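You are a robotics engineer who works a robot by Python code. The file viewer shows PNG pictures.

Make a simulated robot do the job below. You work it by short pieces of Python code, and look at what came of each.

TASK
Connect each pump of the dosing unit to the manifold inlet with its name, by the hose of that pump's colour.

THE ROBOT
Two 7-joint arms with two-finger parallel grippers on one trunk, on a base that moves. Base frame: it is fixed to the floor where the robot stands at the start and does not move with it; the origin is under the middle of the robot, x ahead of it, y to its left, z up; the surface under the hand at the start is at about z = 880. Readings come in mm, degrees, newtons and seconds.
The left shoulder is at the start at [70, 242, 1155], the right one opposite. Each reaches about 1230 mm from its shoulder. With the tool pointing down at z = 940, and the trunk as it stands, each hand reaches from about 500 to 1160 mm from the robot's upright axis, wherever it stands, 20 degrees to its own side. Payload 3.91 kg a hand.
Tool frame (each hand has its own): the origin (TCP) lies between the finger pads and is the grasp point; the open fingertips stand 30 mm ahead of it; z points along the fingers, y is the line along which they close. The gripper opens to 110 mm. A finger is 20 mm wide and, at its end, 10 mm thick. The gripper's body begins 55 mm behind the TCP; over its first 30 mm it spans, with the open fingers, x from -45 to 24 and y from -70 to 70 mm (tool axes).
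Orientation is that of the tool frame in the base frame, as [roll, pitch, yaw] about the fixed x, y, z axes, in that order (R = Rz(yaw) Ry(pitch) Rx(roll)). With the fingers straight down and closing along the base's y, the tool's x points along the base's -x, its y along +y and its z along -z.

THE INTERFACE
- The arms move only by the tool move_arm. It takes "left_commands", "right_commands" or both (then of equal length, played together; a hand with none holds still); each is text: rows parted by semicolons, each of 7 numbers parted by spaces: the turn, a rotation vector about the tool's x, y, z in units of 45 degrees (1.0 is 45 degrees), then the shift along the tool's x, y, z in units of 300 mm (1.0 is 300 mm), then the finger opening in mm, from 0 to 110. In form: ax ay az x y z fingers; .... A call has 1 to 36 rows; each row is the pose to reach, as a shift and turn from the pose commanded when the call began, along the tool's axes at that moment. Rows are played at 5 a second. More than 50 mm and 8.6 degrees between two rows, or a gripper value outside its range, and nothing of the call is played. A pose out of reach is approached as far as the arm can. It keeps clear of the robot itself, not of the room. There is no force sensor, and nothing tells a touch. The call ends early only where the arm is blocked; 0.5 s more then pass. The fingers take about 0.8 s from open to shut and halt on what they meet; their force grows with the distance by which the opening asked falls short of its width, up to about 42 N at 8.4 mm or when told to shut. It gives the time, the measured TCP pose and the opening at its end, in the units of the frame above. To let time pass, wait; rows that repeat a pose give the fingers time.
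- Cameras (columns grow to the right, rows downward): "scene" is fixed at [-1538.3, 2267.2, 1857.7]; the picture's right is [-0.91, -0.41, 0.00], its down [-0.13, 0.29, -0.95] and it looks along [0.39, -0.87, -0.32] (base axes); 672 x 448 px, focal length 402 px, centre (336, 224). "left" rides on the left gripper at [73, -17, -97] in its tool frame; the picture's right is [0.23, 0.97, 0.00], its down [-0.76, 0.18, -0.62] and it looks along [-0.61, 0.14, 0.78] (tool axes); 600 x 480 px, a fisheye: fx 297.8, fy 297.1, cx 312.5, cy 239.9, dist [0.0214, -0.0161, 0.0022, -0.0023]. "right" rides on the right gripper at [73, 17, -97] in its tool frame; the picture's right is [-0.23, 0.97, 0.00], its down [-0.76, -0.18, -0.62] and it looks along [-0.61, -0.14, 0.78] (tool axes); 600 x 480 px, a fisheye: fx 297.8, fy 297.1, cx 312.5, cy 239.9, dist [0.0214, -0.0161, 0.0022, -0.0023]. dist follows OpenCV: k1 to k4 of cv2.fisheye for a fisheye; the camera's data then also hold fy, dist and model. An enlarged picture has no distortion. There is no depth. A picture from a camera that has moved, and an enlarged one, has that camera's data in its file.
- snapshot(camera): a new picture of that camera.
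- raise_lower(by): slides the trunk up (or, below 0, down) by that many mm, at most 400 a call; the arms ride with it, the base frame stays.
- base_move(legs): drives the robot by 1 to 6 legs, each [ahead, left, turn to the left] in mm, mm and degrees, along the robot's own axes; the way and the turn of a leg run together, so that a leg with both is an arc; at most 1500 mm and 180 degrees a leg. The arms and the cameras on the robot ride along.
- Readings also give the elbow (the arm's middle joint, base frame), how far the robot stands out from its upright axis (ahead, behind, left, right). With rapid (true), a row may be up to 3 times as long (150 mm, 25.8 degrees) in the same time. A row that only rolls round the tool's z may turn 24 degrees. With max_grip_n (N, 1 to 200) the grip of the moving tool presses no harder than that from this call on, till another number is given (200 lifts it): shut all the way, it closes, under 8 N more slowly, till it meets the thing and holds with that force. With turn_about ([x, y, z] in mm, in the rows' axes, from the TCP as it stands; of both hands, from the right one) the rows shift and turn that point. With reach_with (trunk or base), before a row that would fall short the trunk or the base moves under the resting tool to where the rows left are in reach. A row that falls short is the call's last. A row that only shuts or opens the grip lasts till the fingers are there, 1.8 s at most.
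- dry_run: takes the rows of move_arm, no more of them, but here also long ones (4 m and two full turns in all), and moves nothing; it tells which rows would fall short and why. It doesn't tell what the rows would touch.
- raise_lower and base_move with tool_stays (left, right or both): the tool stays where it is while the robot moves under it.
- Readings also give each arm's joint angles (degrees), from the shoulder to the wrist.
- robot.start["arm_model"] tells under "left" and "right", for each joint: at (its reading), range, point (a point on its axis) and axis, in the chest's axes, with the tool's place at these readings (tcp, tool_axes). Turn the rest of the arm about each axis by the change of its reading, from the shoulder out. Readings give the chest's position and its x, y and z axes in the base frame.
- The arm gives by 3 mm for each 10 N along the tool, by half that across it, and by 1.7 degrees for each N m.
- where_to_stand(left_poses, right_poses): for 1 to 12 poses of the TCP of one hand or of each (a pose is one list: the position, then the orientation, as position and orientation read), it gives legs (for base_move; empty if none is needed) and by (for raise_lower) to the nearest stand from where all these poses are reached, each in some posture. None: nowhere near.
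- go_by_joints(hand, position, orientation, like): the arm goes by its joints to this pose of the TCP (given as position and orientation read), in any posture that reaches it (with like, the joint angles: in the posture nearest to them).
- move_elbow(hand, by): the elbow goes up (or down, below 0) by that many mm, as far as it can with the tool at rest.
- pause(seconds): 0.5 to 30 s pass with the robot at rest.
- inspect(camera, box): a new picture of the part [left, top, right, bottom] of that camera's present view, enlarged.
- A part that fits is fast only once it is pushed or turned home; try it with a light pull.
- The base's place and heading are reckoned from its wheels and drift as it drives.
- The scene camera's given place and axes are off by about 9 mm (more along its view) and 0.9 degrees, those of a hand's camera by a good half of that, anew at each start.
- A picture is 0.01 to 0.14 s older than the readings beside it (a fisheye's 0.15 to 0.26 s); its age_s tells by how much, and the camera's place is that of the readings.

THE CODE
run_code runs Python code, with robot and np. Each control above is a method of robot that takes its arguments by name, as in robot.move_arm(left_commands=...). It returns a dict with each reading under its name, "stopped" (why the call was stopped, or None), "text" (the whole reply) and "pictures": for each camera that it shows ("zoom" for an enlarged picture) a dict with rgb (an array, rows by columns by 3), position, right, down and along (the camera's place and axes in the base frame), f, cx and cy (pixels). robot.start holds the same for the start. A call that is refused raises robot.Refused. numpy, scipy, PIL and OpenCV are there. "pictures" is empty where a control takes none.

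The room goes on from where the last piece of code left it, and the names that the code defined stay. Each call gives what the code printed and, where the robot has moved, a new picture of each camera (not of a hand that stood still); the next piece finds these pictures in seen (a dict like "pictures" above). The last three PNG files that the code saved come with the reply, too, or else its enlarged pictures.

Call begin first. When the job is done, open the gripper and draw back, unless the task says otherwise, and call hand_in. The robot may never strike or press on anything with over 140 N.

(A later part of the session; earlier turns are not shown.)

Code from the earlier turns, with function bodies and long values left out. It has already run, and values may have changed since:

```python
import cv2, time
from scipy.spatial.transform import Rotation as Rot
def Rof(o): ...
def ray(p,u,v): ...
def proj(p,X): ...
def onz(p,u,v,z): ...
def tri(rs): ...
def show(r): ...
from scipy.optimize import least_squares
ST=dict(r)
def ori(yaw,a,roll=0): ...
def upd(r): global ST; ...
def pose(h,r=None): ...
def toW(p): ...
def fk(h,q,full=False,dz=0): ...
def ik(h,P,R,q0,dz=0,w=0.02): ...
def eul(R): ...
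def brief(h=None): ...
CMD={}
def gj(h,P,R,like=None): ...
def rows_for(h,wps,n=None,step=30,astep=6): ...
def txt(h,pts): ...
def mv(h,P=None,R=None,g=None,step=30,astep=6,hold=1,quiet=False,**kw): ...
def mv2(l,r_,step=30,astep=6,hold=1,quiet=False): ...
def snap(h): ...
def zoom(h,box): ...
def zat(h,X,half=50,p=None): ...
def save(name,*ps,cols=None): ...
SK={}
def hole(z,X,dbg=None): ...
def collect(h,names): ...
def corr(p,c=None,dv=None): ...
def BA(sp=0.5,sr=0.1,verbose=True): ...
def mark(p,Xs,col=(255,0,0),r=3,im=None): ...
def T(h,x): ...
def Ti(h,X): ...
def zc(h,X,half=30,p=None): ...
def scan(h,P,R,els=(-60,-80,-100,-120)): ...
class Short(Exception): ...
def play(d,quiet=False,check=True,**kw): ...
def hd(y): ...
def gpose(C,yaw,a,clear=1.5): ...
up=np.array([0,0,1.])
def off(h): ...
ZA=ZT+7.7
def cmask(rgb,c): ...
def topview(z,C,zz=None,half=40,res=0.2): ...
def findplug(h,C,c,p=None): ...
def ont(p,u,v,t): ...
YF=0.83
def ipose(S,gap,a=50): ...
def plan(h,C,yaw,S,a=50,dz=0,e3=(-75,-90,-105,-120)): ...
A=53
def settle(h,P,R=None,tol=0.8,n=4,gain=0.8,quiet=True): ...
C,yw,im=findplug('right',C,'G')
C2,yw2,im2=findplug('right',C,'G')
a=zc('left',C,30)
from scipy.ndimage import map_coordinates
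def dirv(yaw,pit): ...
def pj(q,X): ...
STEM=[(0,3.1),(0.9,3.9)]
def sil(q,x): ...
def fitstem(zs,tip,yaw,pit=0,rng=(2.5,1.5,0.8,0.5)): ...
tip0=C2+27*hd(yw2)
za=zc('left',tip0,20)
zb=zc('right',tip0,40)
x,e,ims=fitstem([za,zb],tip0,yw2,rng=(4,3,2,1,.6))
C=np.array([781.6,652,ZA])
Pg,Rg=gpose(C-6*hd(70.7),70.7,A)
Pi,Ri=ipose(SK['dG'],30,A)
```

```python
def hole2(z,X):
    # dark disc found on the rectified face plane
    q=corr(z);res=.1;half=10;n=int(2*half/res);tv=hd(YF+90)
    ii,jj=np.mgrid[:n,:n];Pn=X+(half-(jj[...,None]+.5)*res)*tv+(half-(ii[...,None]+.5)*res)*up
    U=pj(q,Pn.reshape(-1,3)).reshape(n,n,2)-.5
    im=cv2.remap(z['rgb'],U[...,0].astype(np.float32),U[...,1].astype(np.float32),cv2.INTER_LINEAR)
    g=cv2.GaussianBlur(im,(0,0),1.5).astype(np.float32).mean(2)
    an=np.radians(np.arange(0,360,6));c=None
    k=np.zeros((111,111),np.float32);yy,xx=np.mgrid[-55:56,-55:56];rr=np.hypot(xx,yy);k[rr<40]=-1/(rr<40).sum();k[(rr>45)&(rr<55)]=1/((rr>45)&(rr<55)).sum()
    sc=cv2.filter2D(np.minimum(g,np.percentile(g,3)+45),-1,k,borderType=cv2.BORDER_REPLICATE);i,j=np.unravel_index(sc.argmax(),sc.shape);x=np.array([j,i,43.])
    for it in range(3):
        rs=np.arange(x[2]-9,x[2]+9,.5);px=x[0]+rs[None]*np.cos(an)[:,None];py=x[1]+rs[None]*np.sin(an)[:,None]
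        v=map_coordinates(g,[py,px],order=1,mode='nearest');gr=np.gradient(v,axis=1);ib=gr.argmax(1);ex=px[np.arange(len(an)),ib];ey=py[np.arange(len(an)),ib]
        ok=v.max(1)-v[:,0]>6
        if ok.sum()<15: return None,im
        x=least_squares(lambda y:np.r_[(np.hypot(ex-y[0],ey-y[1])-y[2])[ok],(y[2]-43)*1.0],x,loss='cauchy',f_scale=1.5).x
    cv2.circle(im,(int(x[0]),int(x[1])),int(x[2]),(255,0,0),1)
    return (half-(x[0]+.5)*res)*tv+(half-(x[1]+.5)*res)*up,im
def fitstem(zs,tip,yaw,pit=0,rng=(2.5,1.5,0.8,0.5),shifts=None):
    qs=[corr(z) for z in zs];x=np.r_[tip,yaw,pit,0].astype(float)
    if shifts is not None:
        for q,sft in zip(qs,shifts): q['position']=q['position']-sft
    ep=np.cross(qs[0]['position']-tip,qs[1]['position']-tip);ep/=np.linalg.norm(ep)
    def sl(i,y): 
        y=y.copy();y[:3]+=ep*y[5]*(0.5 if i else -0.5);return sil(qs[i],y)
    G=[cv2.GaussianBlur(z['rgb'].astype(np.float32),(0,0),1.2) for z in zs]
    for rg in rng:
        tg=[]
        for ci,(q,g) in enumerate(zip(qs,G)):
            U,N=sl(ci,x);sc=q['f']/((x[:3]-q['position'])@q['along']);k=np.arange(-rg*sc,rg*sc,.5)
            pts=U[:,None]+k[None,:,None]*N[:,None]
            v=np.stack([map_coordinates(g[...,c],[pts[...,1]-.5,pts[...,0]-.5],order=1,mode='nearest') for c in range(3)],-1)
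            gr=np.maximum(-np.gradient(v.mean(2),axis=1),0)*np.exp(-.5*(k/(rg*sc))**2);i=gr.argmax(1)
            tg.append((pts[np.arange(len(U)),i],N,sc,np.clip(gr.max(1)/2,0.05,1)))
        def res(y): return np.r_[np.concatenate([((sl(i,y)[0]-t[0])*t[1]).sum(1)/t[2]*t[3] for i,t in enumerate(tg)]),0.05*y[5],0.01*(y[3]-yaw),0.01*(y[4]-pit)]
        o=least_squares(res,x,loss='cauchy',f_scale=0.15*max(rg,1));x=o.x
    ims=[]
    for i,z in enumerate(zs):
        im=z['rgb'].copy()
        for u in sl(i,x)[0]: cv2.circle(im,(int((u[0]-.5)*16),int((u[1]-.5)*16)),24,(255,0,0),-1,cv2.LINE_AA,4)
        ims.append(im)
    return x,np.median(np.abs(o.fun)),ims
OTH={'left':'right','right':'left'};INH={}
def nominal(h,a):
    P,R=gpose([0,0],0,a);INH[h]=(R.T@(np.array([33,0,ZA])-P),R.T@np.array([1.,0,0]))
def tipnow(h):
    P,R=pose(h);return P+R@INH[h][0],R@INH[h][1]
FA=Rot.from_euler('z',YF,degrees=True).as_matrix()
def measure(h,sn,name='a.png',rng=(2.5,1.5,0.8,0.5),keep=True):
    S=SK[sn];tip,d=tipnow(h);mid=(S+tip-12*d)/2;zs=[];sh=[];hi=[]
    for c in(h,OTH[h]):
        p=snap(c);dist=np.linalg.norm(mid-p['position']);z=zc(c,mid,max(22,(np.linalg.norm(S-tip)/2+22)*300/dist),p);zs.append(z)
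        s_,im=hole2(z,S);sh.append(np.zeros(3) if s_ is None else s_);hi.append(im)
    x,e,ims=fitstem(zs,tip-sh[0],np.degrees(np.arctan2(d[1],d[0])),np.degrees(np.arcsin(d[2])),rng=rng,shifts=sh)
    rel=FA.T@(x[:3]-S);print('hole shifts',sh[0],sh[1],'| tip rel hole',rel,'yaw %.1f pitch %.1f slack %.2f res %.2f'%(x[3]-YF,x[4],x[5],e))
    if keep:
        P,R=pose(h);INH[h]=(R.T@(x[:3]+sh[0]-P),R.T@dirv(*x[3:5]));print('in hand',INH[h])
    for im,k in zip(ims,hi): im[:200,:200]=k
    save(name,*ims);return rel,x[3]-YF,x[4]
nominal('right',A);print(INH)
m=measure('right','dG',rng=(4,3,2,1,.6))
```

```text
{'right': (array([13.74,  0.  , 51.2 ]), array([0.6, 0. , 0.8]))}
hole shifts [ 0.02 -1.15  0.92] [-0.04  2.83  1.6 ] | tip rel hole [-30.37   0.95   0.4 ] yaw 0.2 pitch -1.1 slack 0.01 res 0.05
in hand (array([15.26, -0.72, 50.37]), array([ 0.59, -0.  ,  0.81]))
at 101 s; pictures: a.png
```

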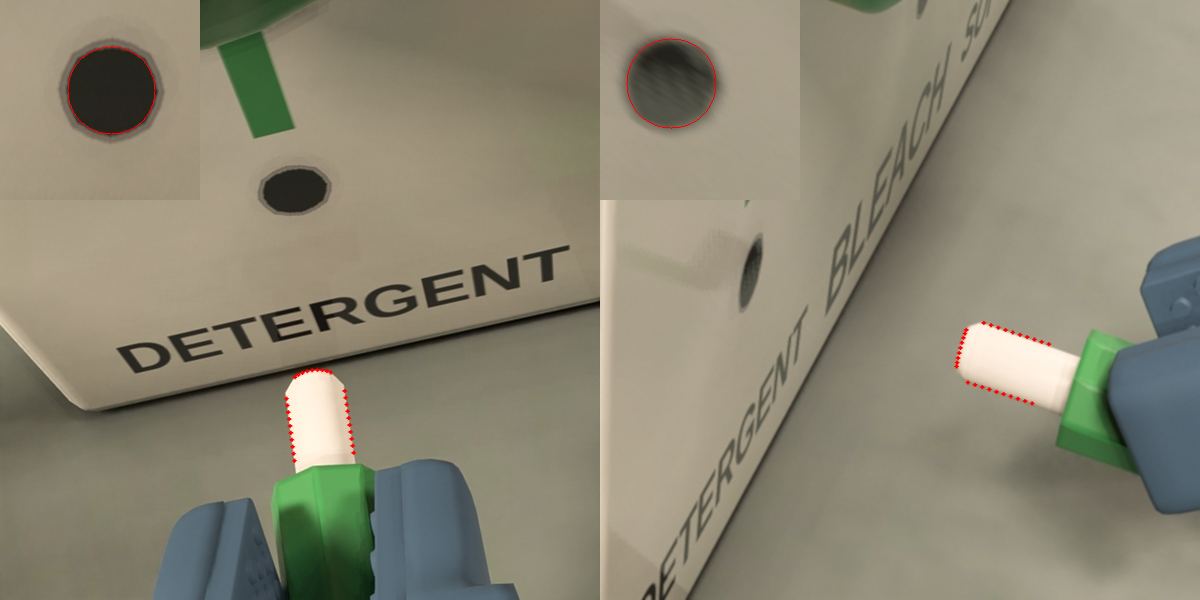

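```python
def nudge(h,d,dyaw=0,dpit=0,step=4,hold=2,quiet=True):
    P,R=CMD[h];tip=P+R@INH[h][0]
    D=Rot.from_rotvec(up*np.radians(dyaw)-hd(YF+90)*np.radians(dpit)).as_matrix()
    R2=D@R;P2=tip+FA@np.array(d,float)-R2@INH[h][0]
    return mv(h,P2,R2,step=step,hold=hold,quiet=quiet)
def approach(h,sn,m,xs,rot=True):
    for i,xx in enumerate(xs):
        rel,yw,pt=m
        nudge(h,[xx-rel[0],-rel[1]*.9,-rel[2]*.9],-yw if(rot and i==0) else 0,-pt if(rot and i==0) else 0)
        m=measure(h,sn,name='abc'[i%3]+'.png')
    return m
m=approach('right','dG',m,[-14,-7,-3])
```

```text
hole shifts [ 0.01 -0.93  0.5 ] [-0.03  2.22  1.24] | tip rel hole [-14.33   0.18   0.41] yaw 0.2 pitch 2.5 slack -0.12 res 0.03
in hand (array([14.37,  0.58, 51.06]), array([0.62, 0.  , 0.78]))
hole shifts [ 0.02 -1.32  1.48] [-0.04  2.51  1.32] | tip rel hole [-7.11 -0.08  0.68] yaw 0.2 pitch 1.6 slack 0.00 res 0.01
in hand (array([15.18,  0.61, 50.55]), array([ 0.61, -0.  ,  0.79]))
hole shifts [ 0.04 -2.56  2.82] [-0.04  2.51  1.37] | tip rel hole [-2.91  0.69 -0.71] yaw 0.4 pitch 0.9 slack -0.06 res 0.01
in hand (array([16.59,  1.43, 49.86]), array([ 0.6, -0. ,  0.8]))
at 105 s; pictures: scene, right, a.png, b.png, c.png
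```

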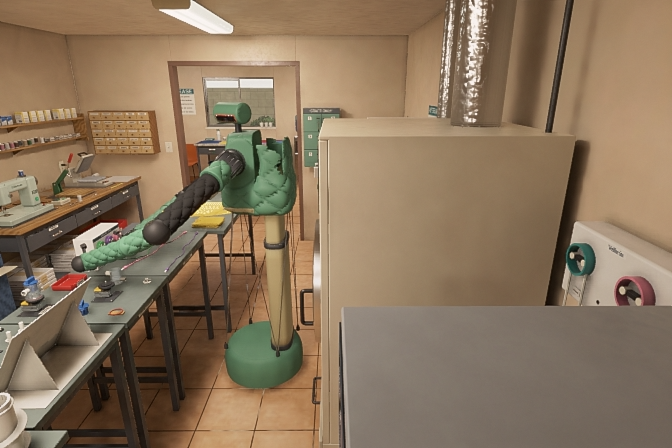

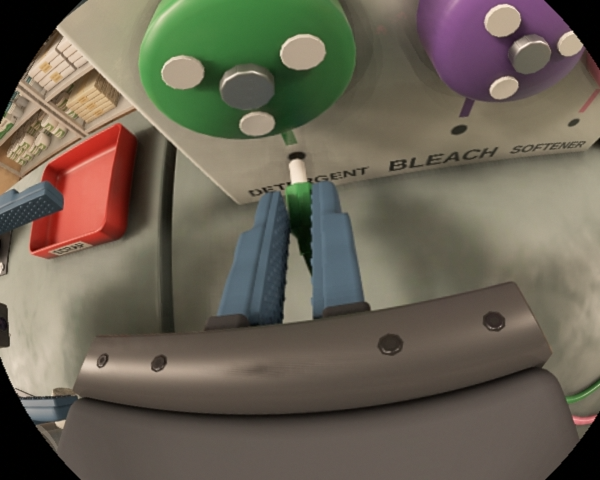

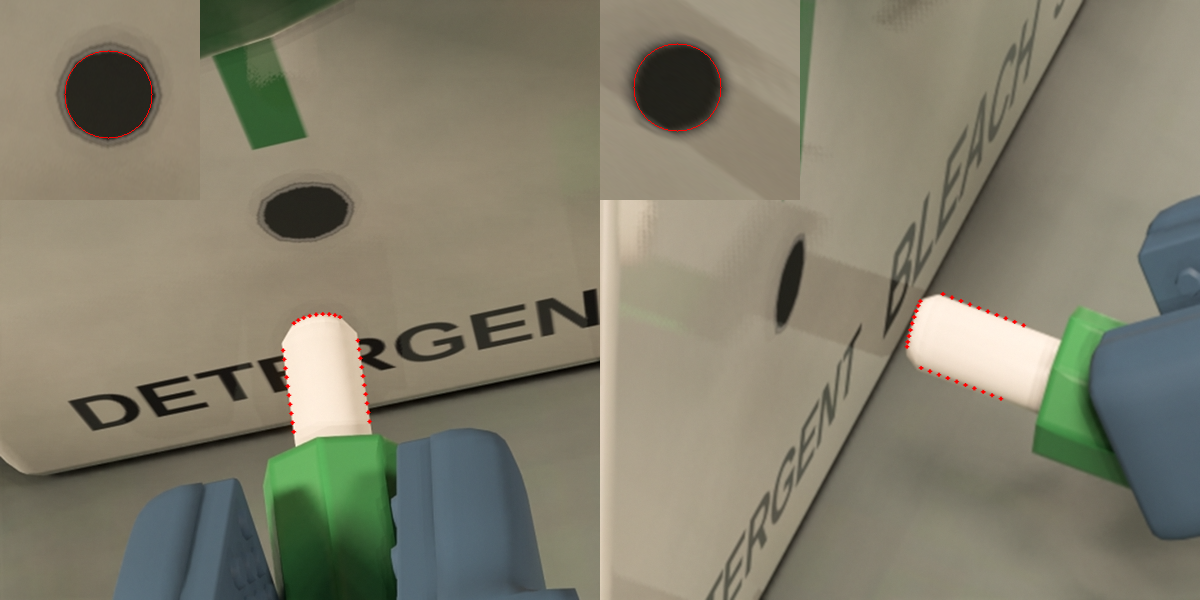

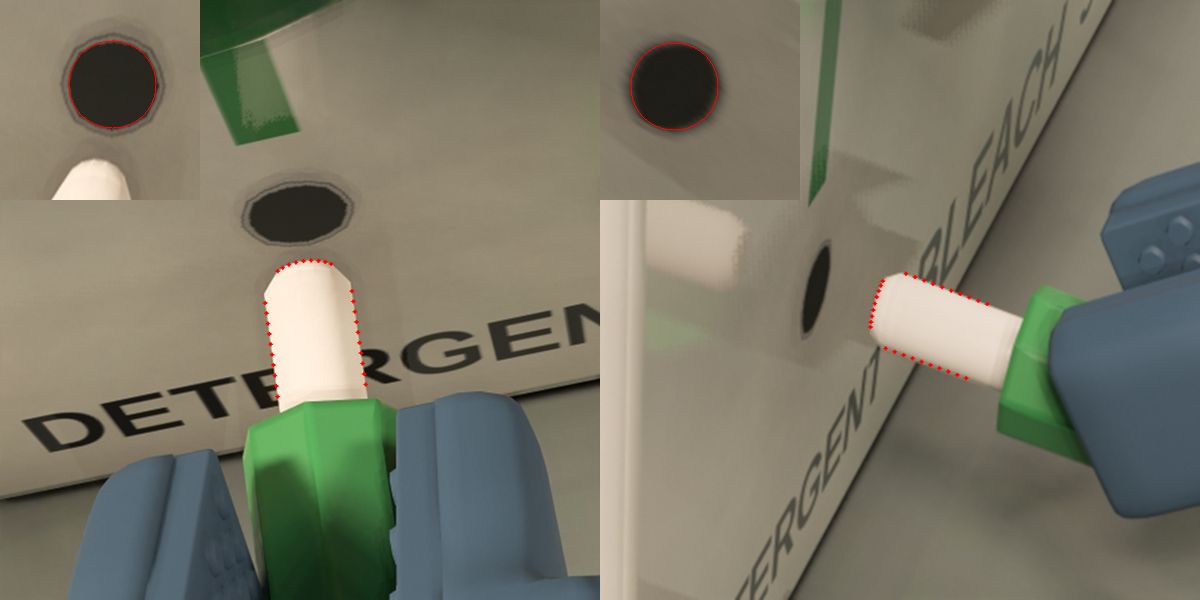

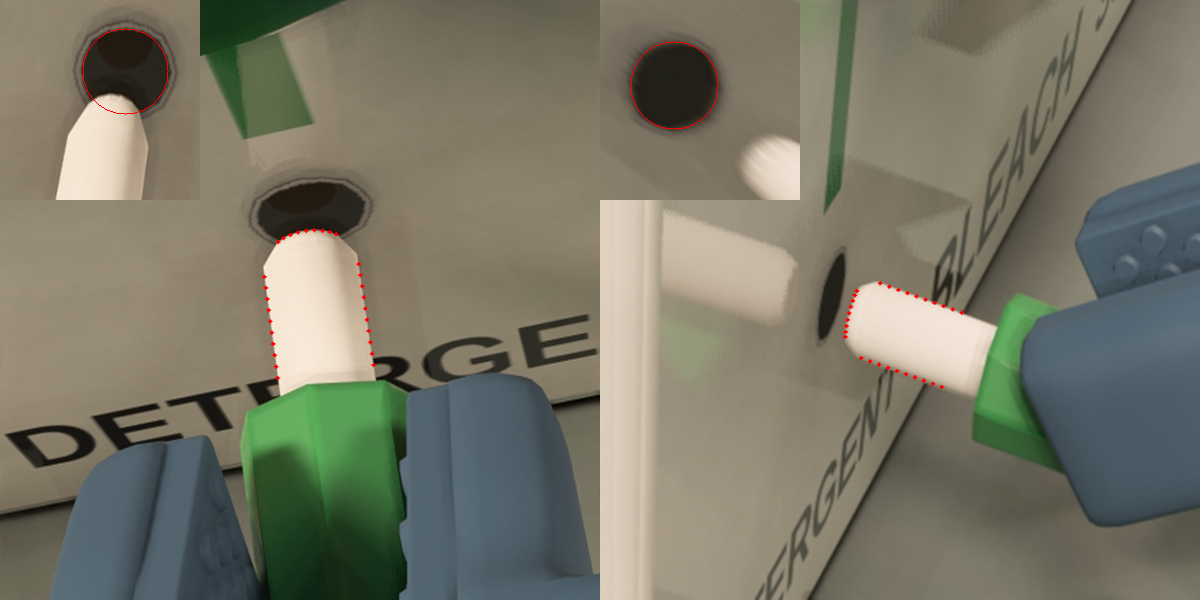

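```python
def look(h,sn,half=30):
    S=SK[sn]-12*hd(YF)
    out=[]
    for c in(h,OTH[h]):
        p=snap(c);out.append(zc(c,S,max(22,half*300/np.linalg.norm(S-p['position'])),p))
    return out
def state(h,sn):
    P,R=pose(h);print('tip by readings',FA.T@(tipnow(h)[0]-SK[sn]),'lag',FA.T@(CMD[h][0]-P),'gap',ST[h+'_finger_gap'])
state('right','dG')
nudge('right',[1.5,-.6,.6],step=1.5,hold=1);state('right','dG')
nudge('right',[4,0,0],step=1.5,hold=1);state('right','dG');v1=look('right','dG')
nudge('right',[5,0,0],step=1.5,hold=1);state('right','dG');v2=look('right','dG')
save('a.png',*v1);save('b.png',*v2)
```

```text
tip by readings [-2.91 -1.87  2.11] lag [ 1.33 -0.29 -0.36] gap 13.8
tip by readings [ 0.13 -1.76  1.31] lag [-0.21 -1.    1.04] gap 13.8
tip by readings [ 3.95 -2.53  2.33] lag [-0.07 -0.49 -0.06] gap 13.8
tip by readings [ 7.78 -2.19  2.91] lag [ 1.13 -0.57 -0.56] gap 13.8
at 108 s; pictures: scene, right, a.png, b.png
```

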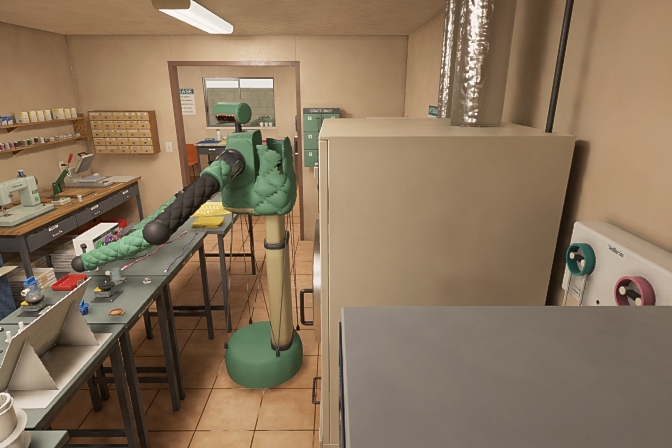

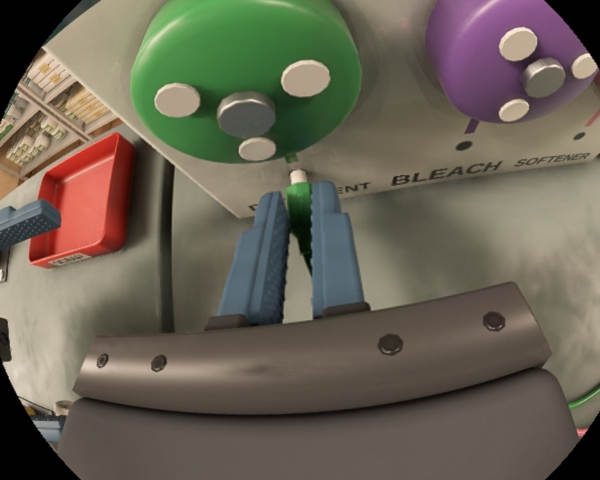

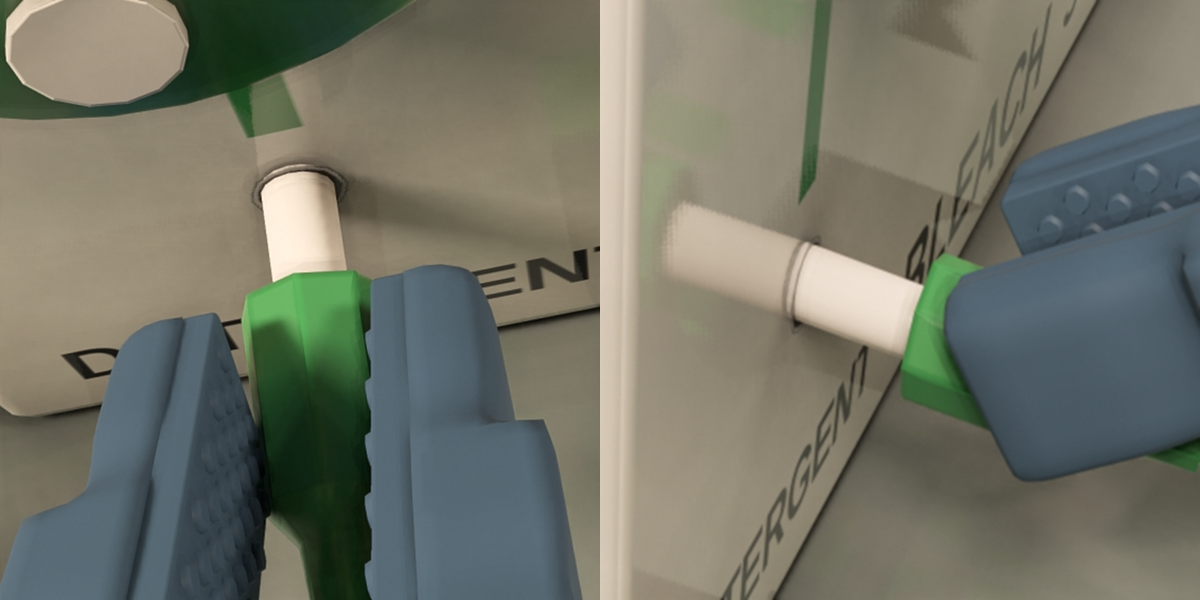

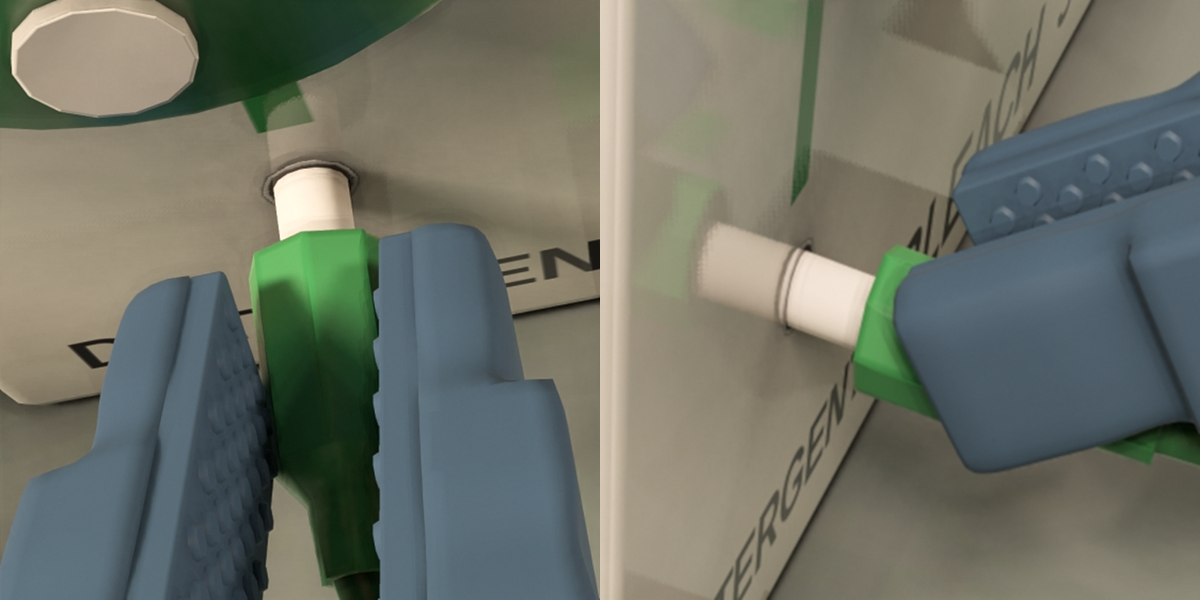

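```python
nudge('right',[4,0,0],step=1.5,hold=1);state('right','dG');v1=look('right','dG')
nudge('right',[4,0,0],step=1.5,hold=1);state('right','dG');v2=look('right','dG')
nudge('right',[3,0,0],step=1.5,hold=1);state('right','dG');v3=look('right','dG')
save('a.png',*v1);save('b.png',*v2);save('c.png',*v3)
```

```text
tip by readings [10.74 -2.13  3.53] lag [ 2.14 -0.81 -1.26] gap 13.8
tip by readings [12.04 -2.19  3.07] lag [ 4.76 -0.92 -1.06] gap 13.8
tip by readings [13.42 -1.54  2.46] lag [ 6.38 -1.49 -0.46] gap 14.3
at 111 s; pictures: scene, right, a.png, b.png, c.png
```

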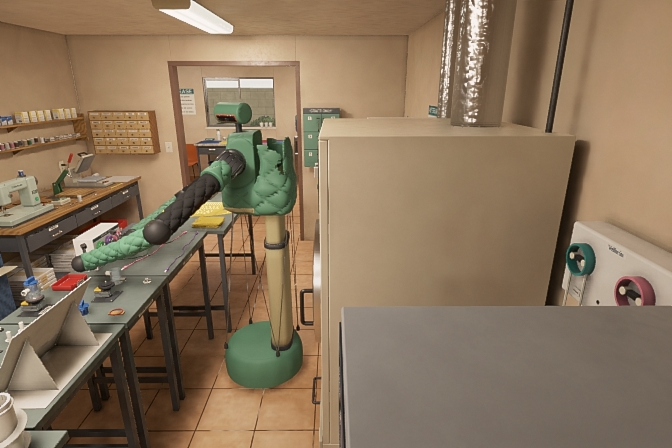

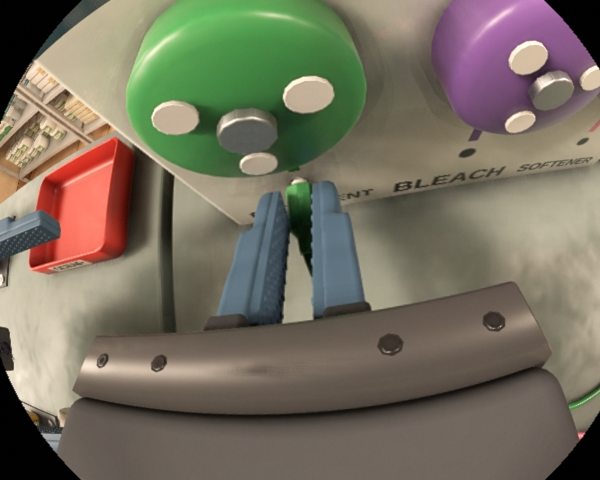

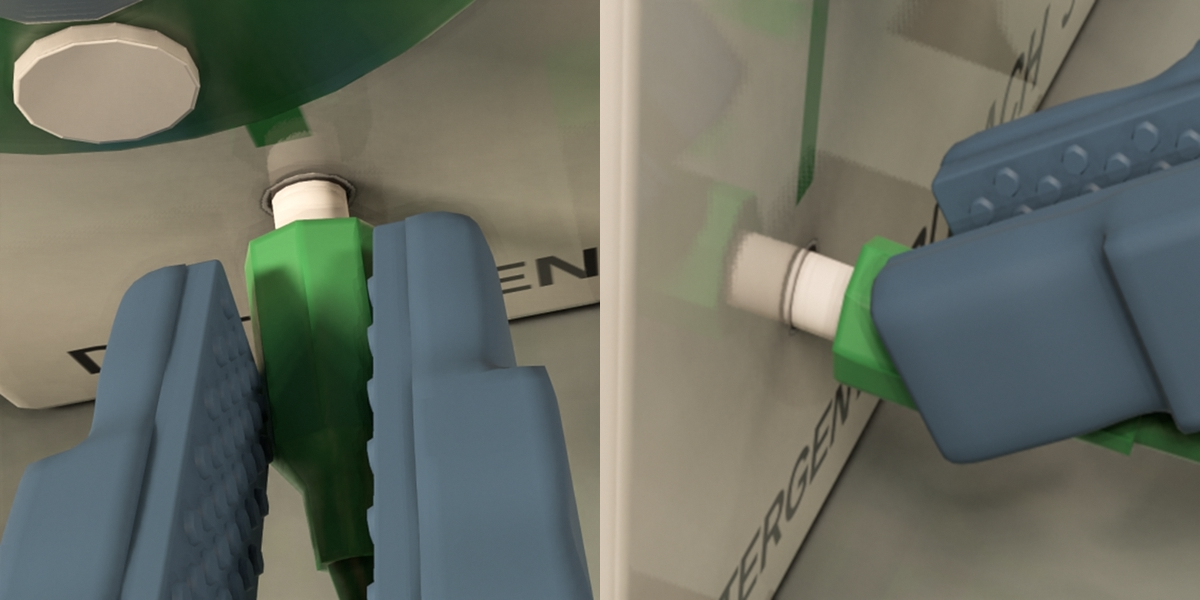

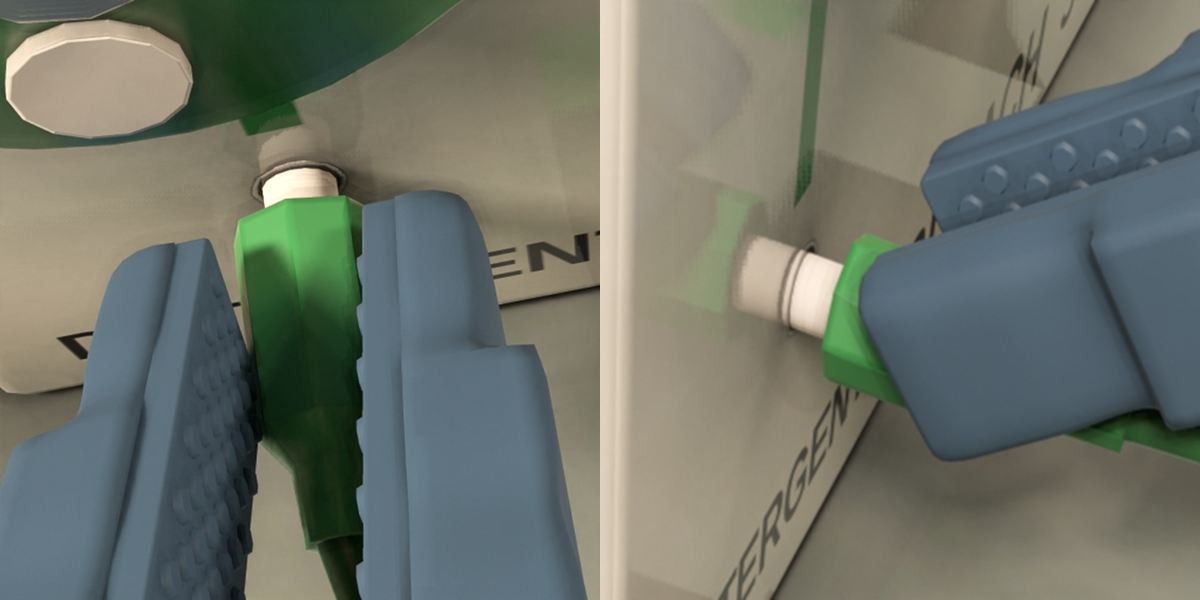

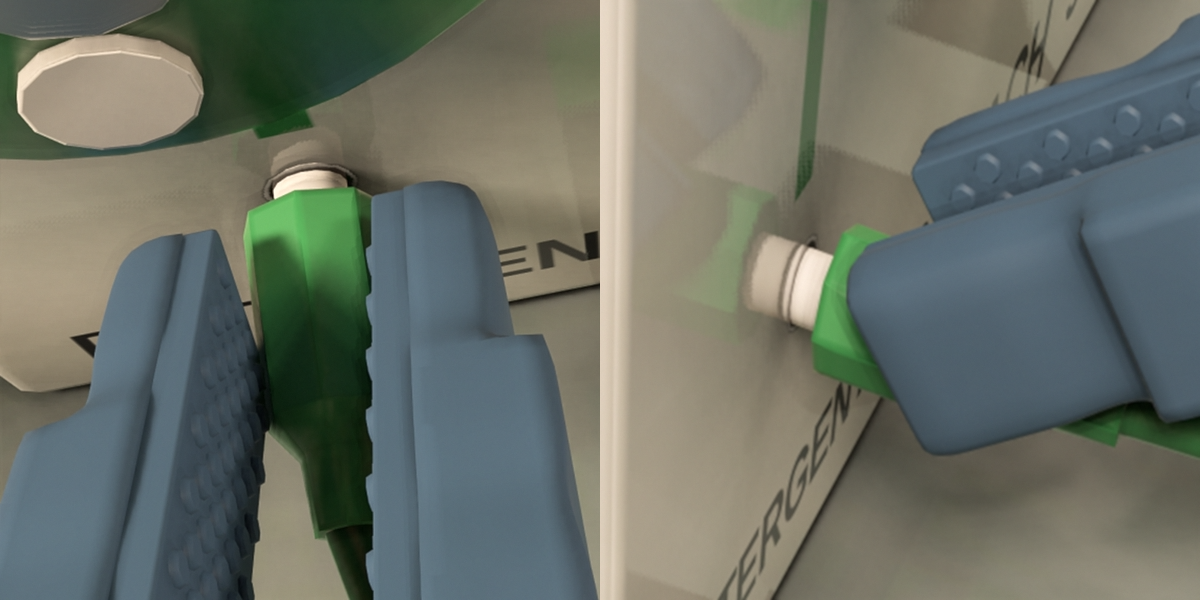

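```python
nudge('right',[2.5,0,0],step=1.5,hold=1);state('right','dG');v1=look('right','dG')
nudge('right',[2.5,0,0],step=1.5,hold=1);state('right','dG');v2=look('right','dG')
save('a.png',*v1);save('b.png',*v2)
```

```text
tip by readings [18.08 -1.98  3.96] lag [ 4.22 -1.04 -1.96] gap 14.3
tip by readings [18.26 -1.97  4.  ] lag [ 6.46 -1.14 -2.26] gap 14.3
at 112 s; pictures: scene, right, a.png, b.png
```

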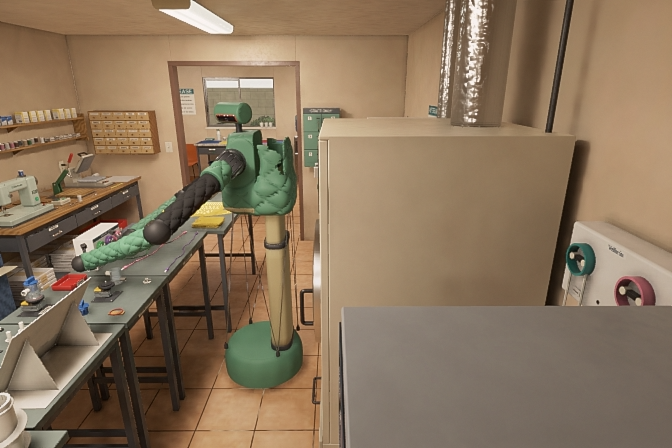

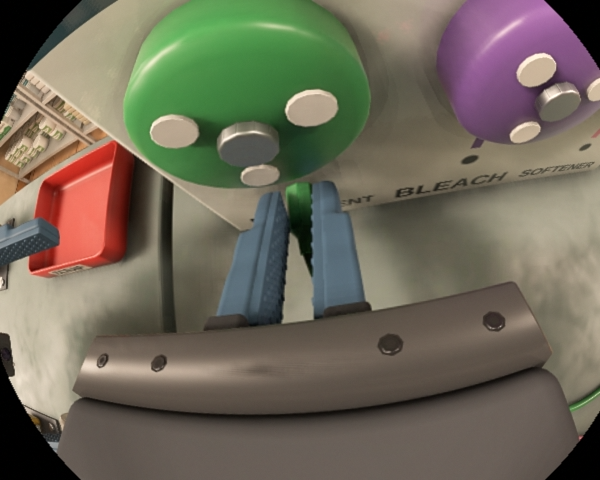

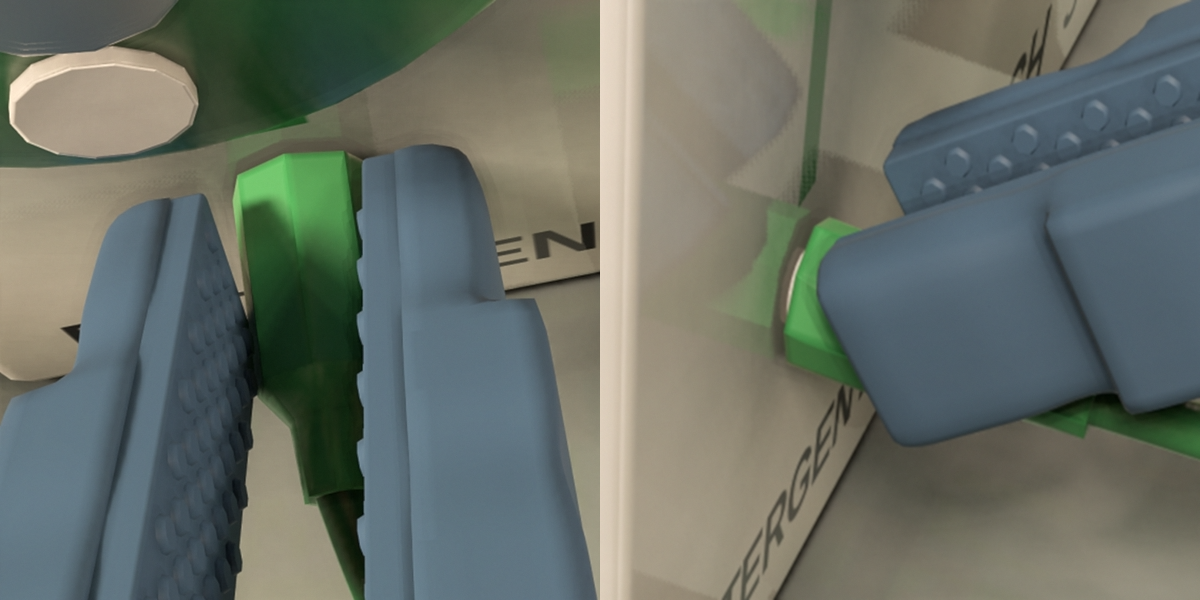

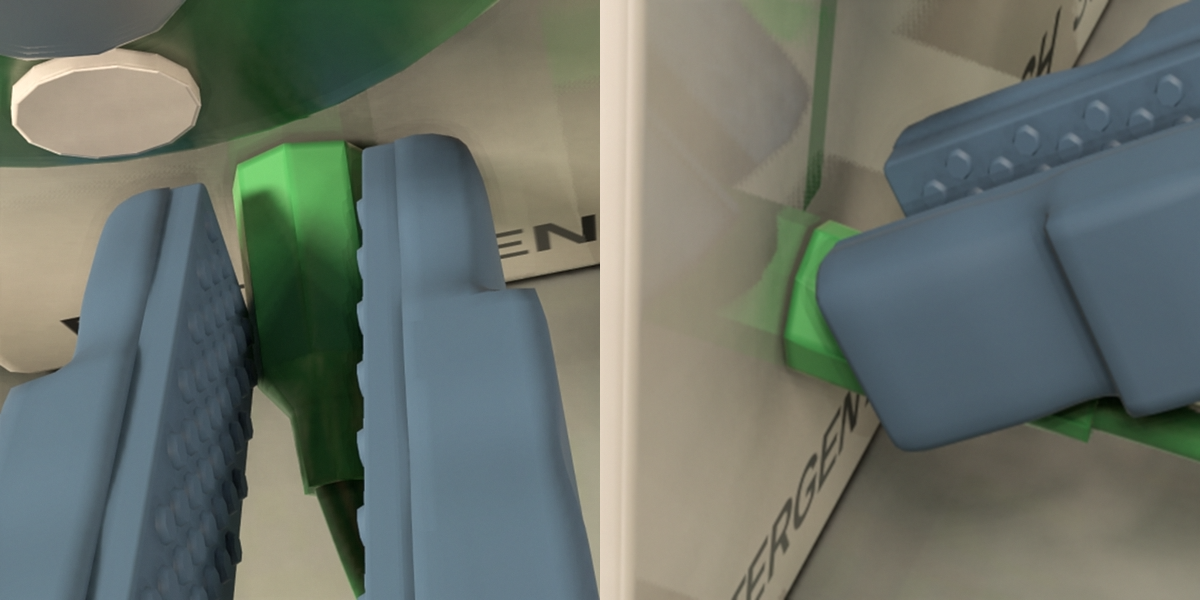

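```python
nudge('right',[-6,0.5,1],step=2,hold=1);state('right','dG')
nudge('right',[-4,0,0],step=1.5,hold=2);state('right','dG');v1=look('right','dG')
save('a.png',*v1)
```

```text
tip by readings [18.26 -2.07  4.06] lag [ 0.54 -0.46 -1.06] gap 14.2
tip by readings [18.22 -2.03  4.39] lag [-3.28 -0.32 -0.96] gap 14.2
at 114 s; pictures: scene, a.png
```

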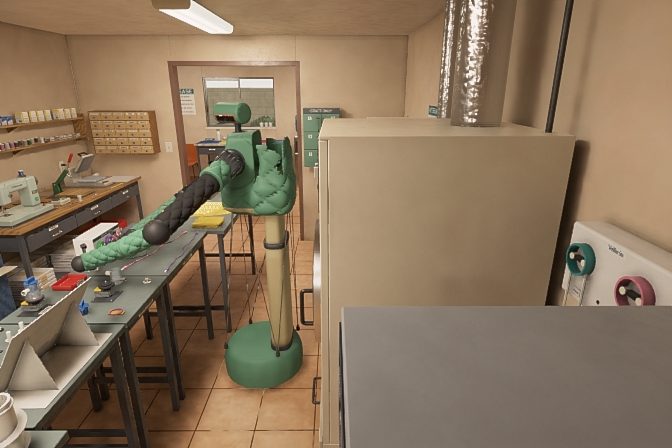

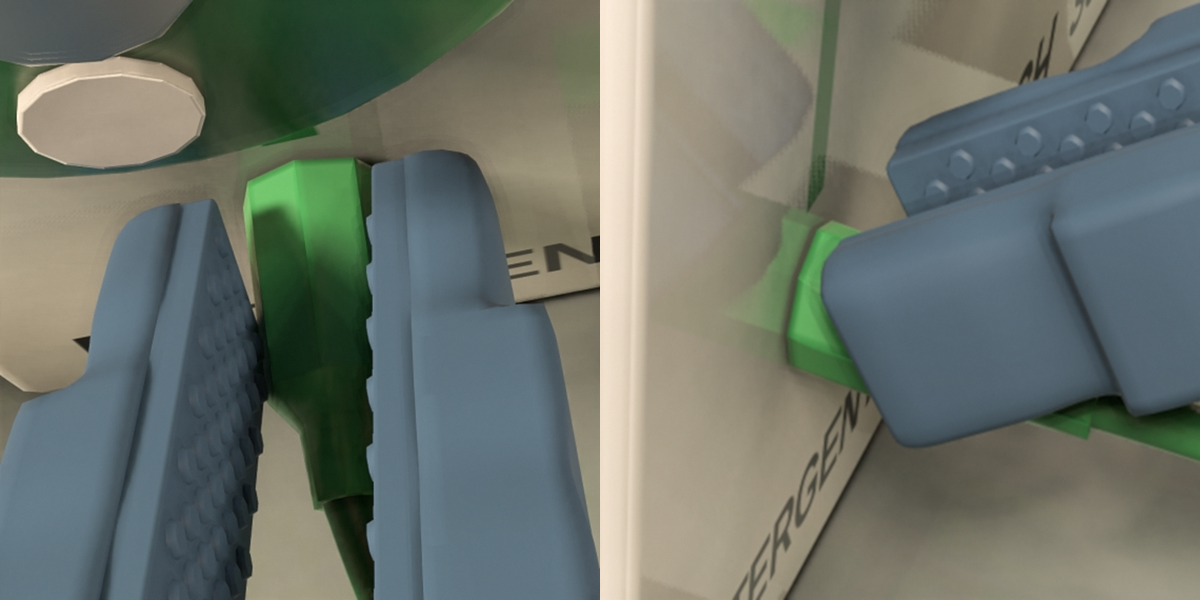

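```python
def release(h):
    mv(h,g=34,hold=3,quiet=True)
    P,R=CMD[h];mv(h,P-35*R[:,2],step=8,hold=0,quiet=True)
    mv(h,CMD[h][0]-30*hd(YF)+50*up,step=20,hold=1)
nudge('right',[4.5,0,0],step=2,hold=1);state('right','dG')
release('right')
a=zc('left',SK['dG']-15*hd(YF),30)
mv('right',[640,400,1170],ori(0,48),g=100,hold=2)
save('a.png',a)
```

```text
tip by readings [18.2  -2.03  4.41] lag [ 1.22 -0.32 -1.06] gap 14.2
right [ 783.6  586.4 1022.1] err [-1.2 -0.8 -0.3] [-0.   0.1  0. ] gap 34.4 q [ 57.   4. -89.  90.   3. -85. -91.] el [ 554.   84. 1175.] t 118.8
right [ 641.3  402.4 1169.7] err [ 1.3  2.4 -0.3] [-0.1  0.2  0.1] gap 99.9 q [  59.   23.  -83.  128.   14. -105.  -93.] el [ 542.  -93. 1210.] t 121.5
at 122 s; pictures: scene, right, a.png
```

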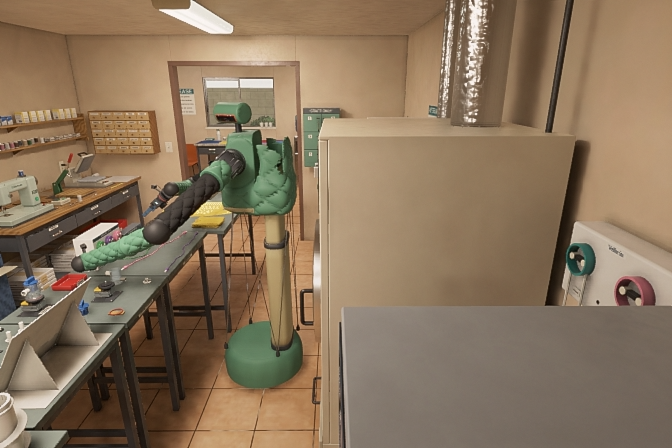

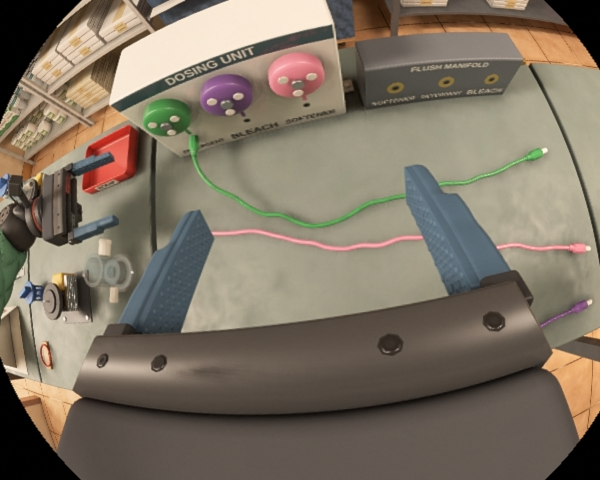

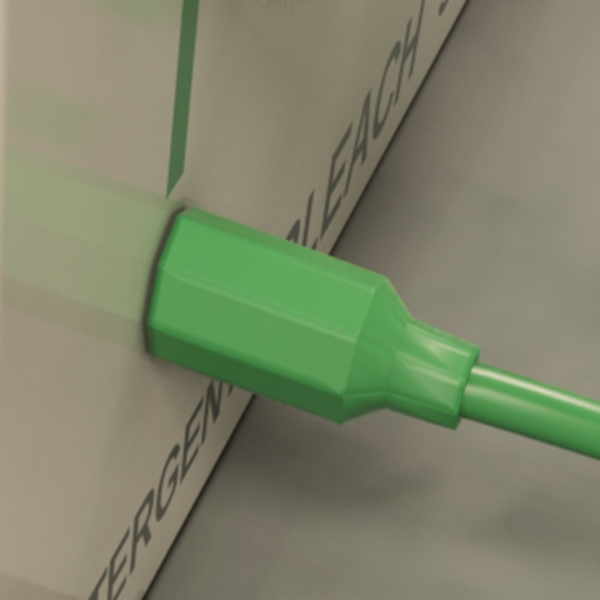

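```python
pr=snap('right');C,yw,im0=findplug('right',onz(corr(pr),535,155,ZA),'G',pr);print(C,yw)
mv('right',[680,100,1170],ori(0,48),quiet=True)
gj('right',[740,-130,1150],ori(85,50),like=[66,65,-80,95,-55,62,-80])
mv('left',[730,760,1170],ori(-80,60),quiet=True)
gj('left',[720,380,1160],ori(-40,A),like=[84,44,-108,124,20,-43,-107])
Pg,Rg=gpose(C-6*hd(yw),yw,A)
mv('left',Pg-30*hd(yw)+90*up,Rg,g=60,hold=2)
C,yw,im=findplug('left',C,'G');print(C,yw)
save('a.png',im0,im)
```

```text
[766.5   63.41 890.2 ] -77.62866794450782
right [ 739.8 -130.1 1150.1] z [ 0.06  0.77 -0.64] y [ 1.   -0.08 -0.01] gap 99.9 q [60.8, 75.3, -75.4, 97.8, -48.1, 60.6, -81.8] el [ 256. -432. 1394.]
t 130.0 stopped None
left [ 720.3  379.9 1160.4] z [ 0.61 -0.52 -0.6 ] y [-0.64 -0.77  0.  ] gap 99.7 q [86.6, 47.3, -110.5, 125.9, 20.7, -41.1, -107.2] el [ 485.  944. 1432.]
t 135.9 stopped None
left [753.4 114.  998.2] err [-2.  -0.3 -1.8] [-0.1  0.2  0.4] gap 59.8 q [  85.   14. -123.   93.   24.   -6. -120.] el [ 622.  673. 1401.] t 139.0
[765.17  61.12 890.2 ] -77.63443169363171
at 139 s; pictures: scene, right, left, a.png
```

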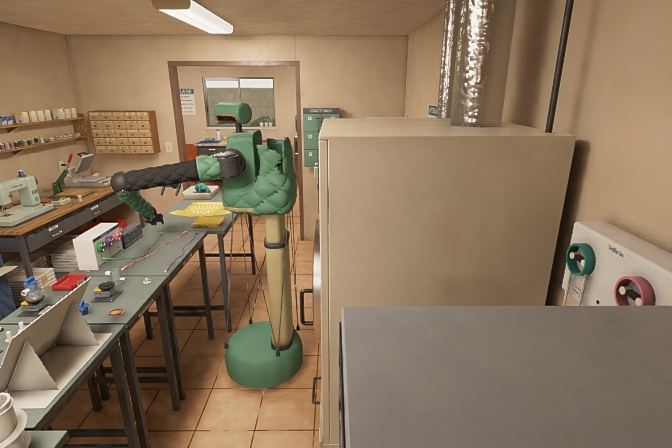

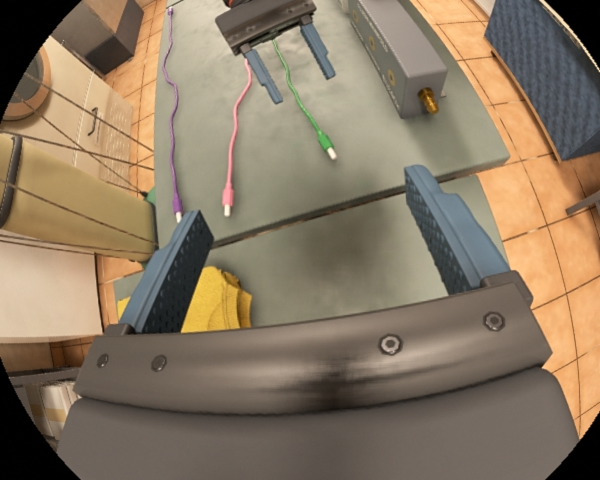

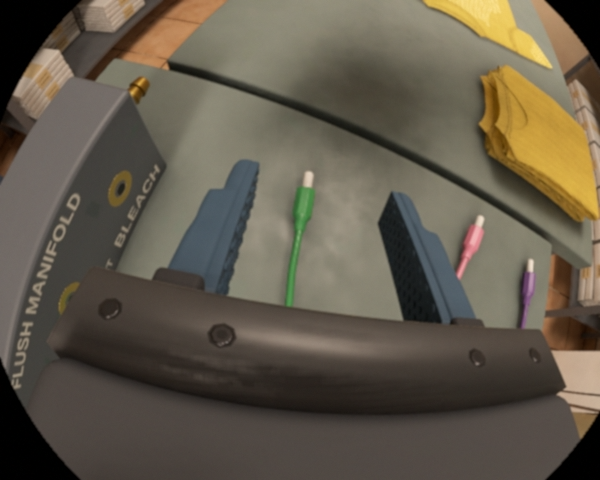

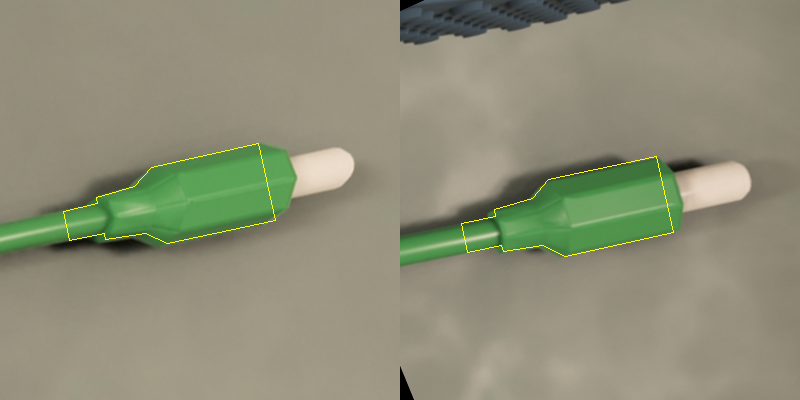

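```python
def pregrasp(h,C,yw,c,a):
    Pg,Rg=gpose(C-6*hd(yw),yw,a)
    mv(h,Pg+[0,0,35],Rg,g=30,step=20,hold=1)
    mv(h,Pg+[0,0,8]+off(h)*[1,1,0],Rg,step=8,hold=1)
    C2,yw2,im2=findplug(h,C,c);print(C2,yw2)
    save('a.png',im2,zc(OTH[h],C,30))
    return C2,yw2
def grasp(h,C,yw,a):
    Pg,Rg=gpose(C-5.5*hd(yw),yw,a)
    mv(h,Pg+off(h),Rg,step=3,hold=1)
    settle(h,Pg,tol=1.2,n=2)
    mv(h,g=0,hold=3);nominal(h,a)
AL_=56
C,yw=pregrasp('left',C,yw,'G',AL_)
```

```text
left [759.1  82.9 944. ] err [-1.2 -0.4 -0.1] [ 0.1  0.  -0.3] gap 30.1 q [  77.   12. -119.   86.   20.   -4. -121.] el [ 615.  652. 1330.] t 140.4
left [763.4  83.2 918.3] err [ 2.  -0.6  1.2] [ 0.1 -0.  -0.2] gap 30.1 q [  74.   11. -119.   83.   19.   -2. -122.] el [ 607.  645. 1309.] t 141.5
[763.61  63.98 890.2 ] -77.50272912948695
at 142 s; pictures: scene, left, a.png
```

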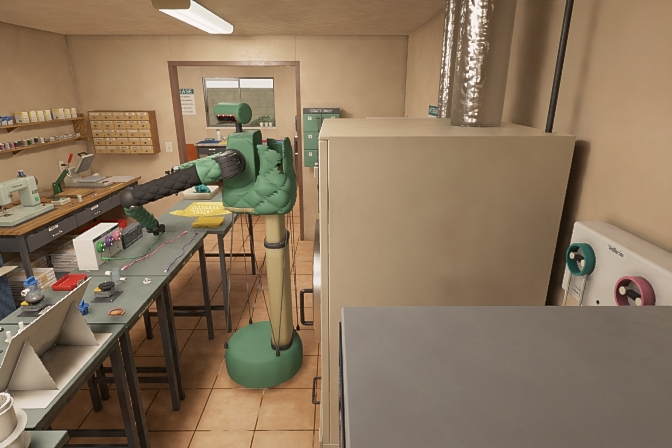

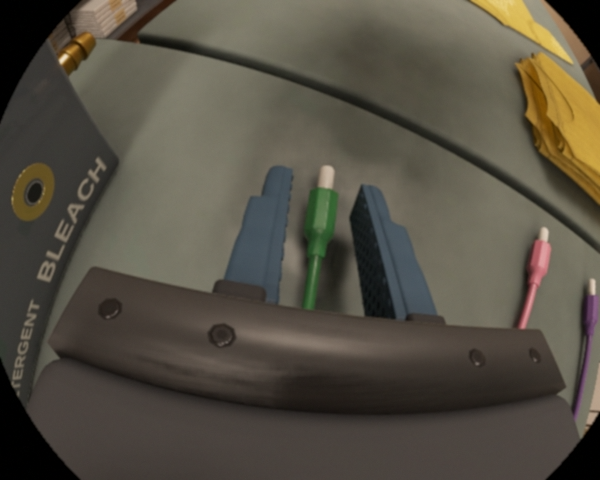

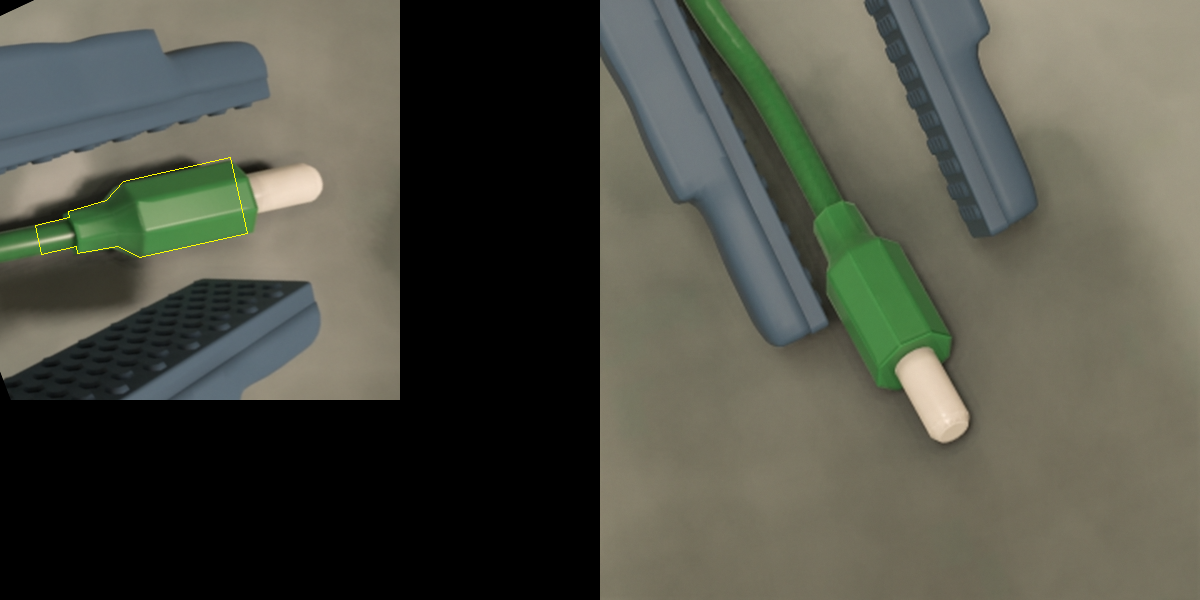

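```python
def stemcheck(h,C,yw):
    tip0=C+27*hd(yw);x,e,ims=fitstem([zc(h,tip0,40),zc(OTH[h],tip0,20)],tip0,yw,rng=(4,3,2,1,.6));print('stem',x,round(e,2),'centre',x[:3]-27*hd(yw));return x
x=stemcheck('left',C,yw)
grasp('left',C,yw,AL_)
mv('left',CMD['left'][0]+[0,10,45],step=12,hold=0)
Pi,Ri=ipose(SK['mG'],30,AL_)
mv('left',Pi,Ri,step=12,astep=4,hold=2)
mv('right',[790,30,1060],ori(78,62),step=25,quiet=True)
mv('right',[800,55,990],ori(72,70),step=20,hold=3)
m=measure('left','mG',rng=(4,3,2,1,.6))
```

```text
stem [768.81  36.62 887.13 -78.03   1.53   0.14] 0.05 centre [762.97  62.98 887.13]
left [757.8  85.5 908. ] err [ 1.  -0.8  0.2] [ 0.1  0.  -0.4] gap 30.1 q [  73.   12. -118.   83.   18.   -2. -122.] el [ 604.  647. 1300.] t 142.8
settled left [-0.48  0.97  0.23]
left [758.7  86.  909.5] err [ 1.2 -0.5 -0.3] [ 0.3  0.  -0.2] gap 14.3 q [  74.   12. -119.   83.   18.   -2. -122.] el [ 607.  649. 1300.] t 145.5
left [757.5  95.5 956.3] err [ 0.  -1.   1.5] [ 0.3  0.  -0.2] gap 14.3 q [  78.   13. -120.   88.   18.   -4. -120.] el [ 612.  662. 1343.] t 146.7
left [799.1 197.6 951.8] err [-0.6  0.8  0.8] [-0.1  0.1  0.3] gap 14.3 q [ 49.  15. -85.  94.  -6. -78. -93.] el [ 495.  679. 1124.] t 151.2
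right [801.6  57.5 989.3] err [ 1.6  2.5 -0.7] [-0.1 -0.1  0. ] gap 99.9 q [ 42.  56. -68.  91. -36.  35. -94.] el [ 329. -345. 1234.] t 155.4
hole shifts [-0.01  0.57 -1.55] [ 0.07 -4.67  3.54] | tip rel hole [-29.29   0.38   0.43] yaw 0.6 pitch -4.1 slack 1.04 res 0.14
in hand (array([11.44,  0.05, 53.85]), array([ 0.5 , -0.01,  0.87]))
at 155 s; pictures: scene, right, left, a.png
```

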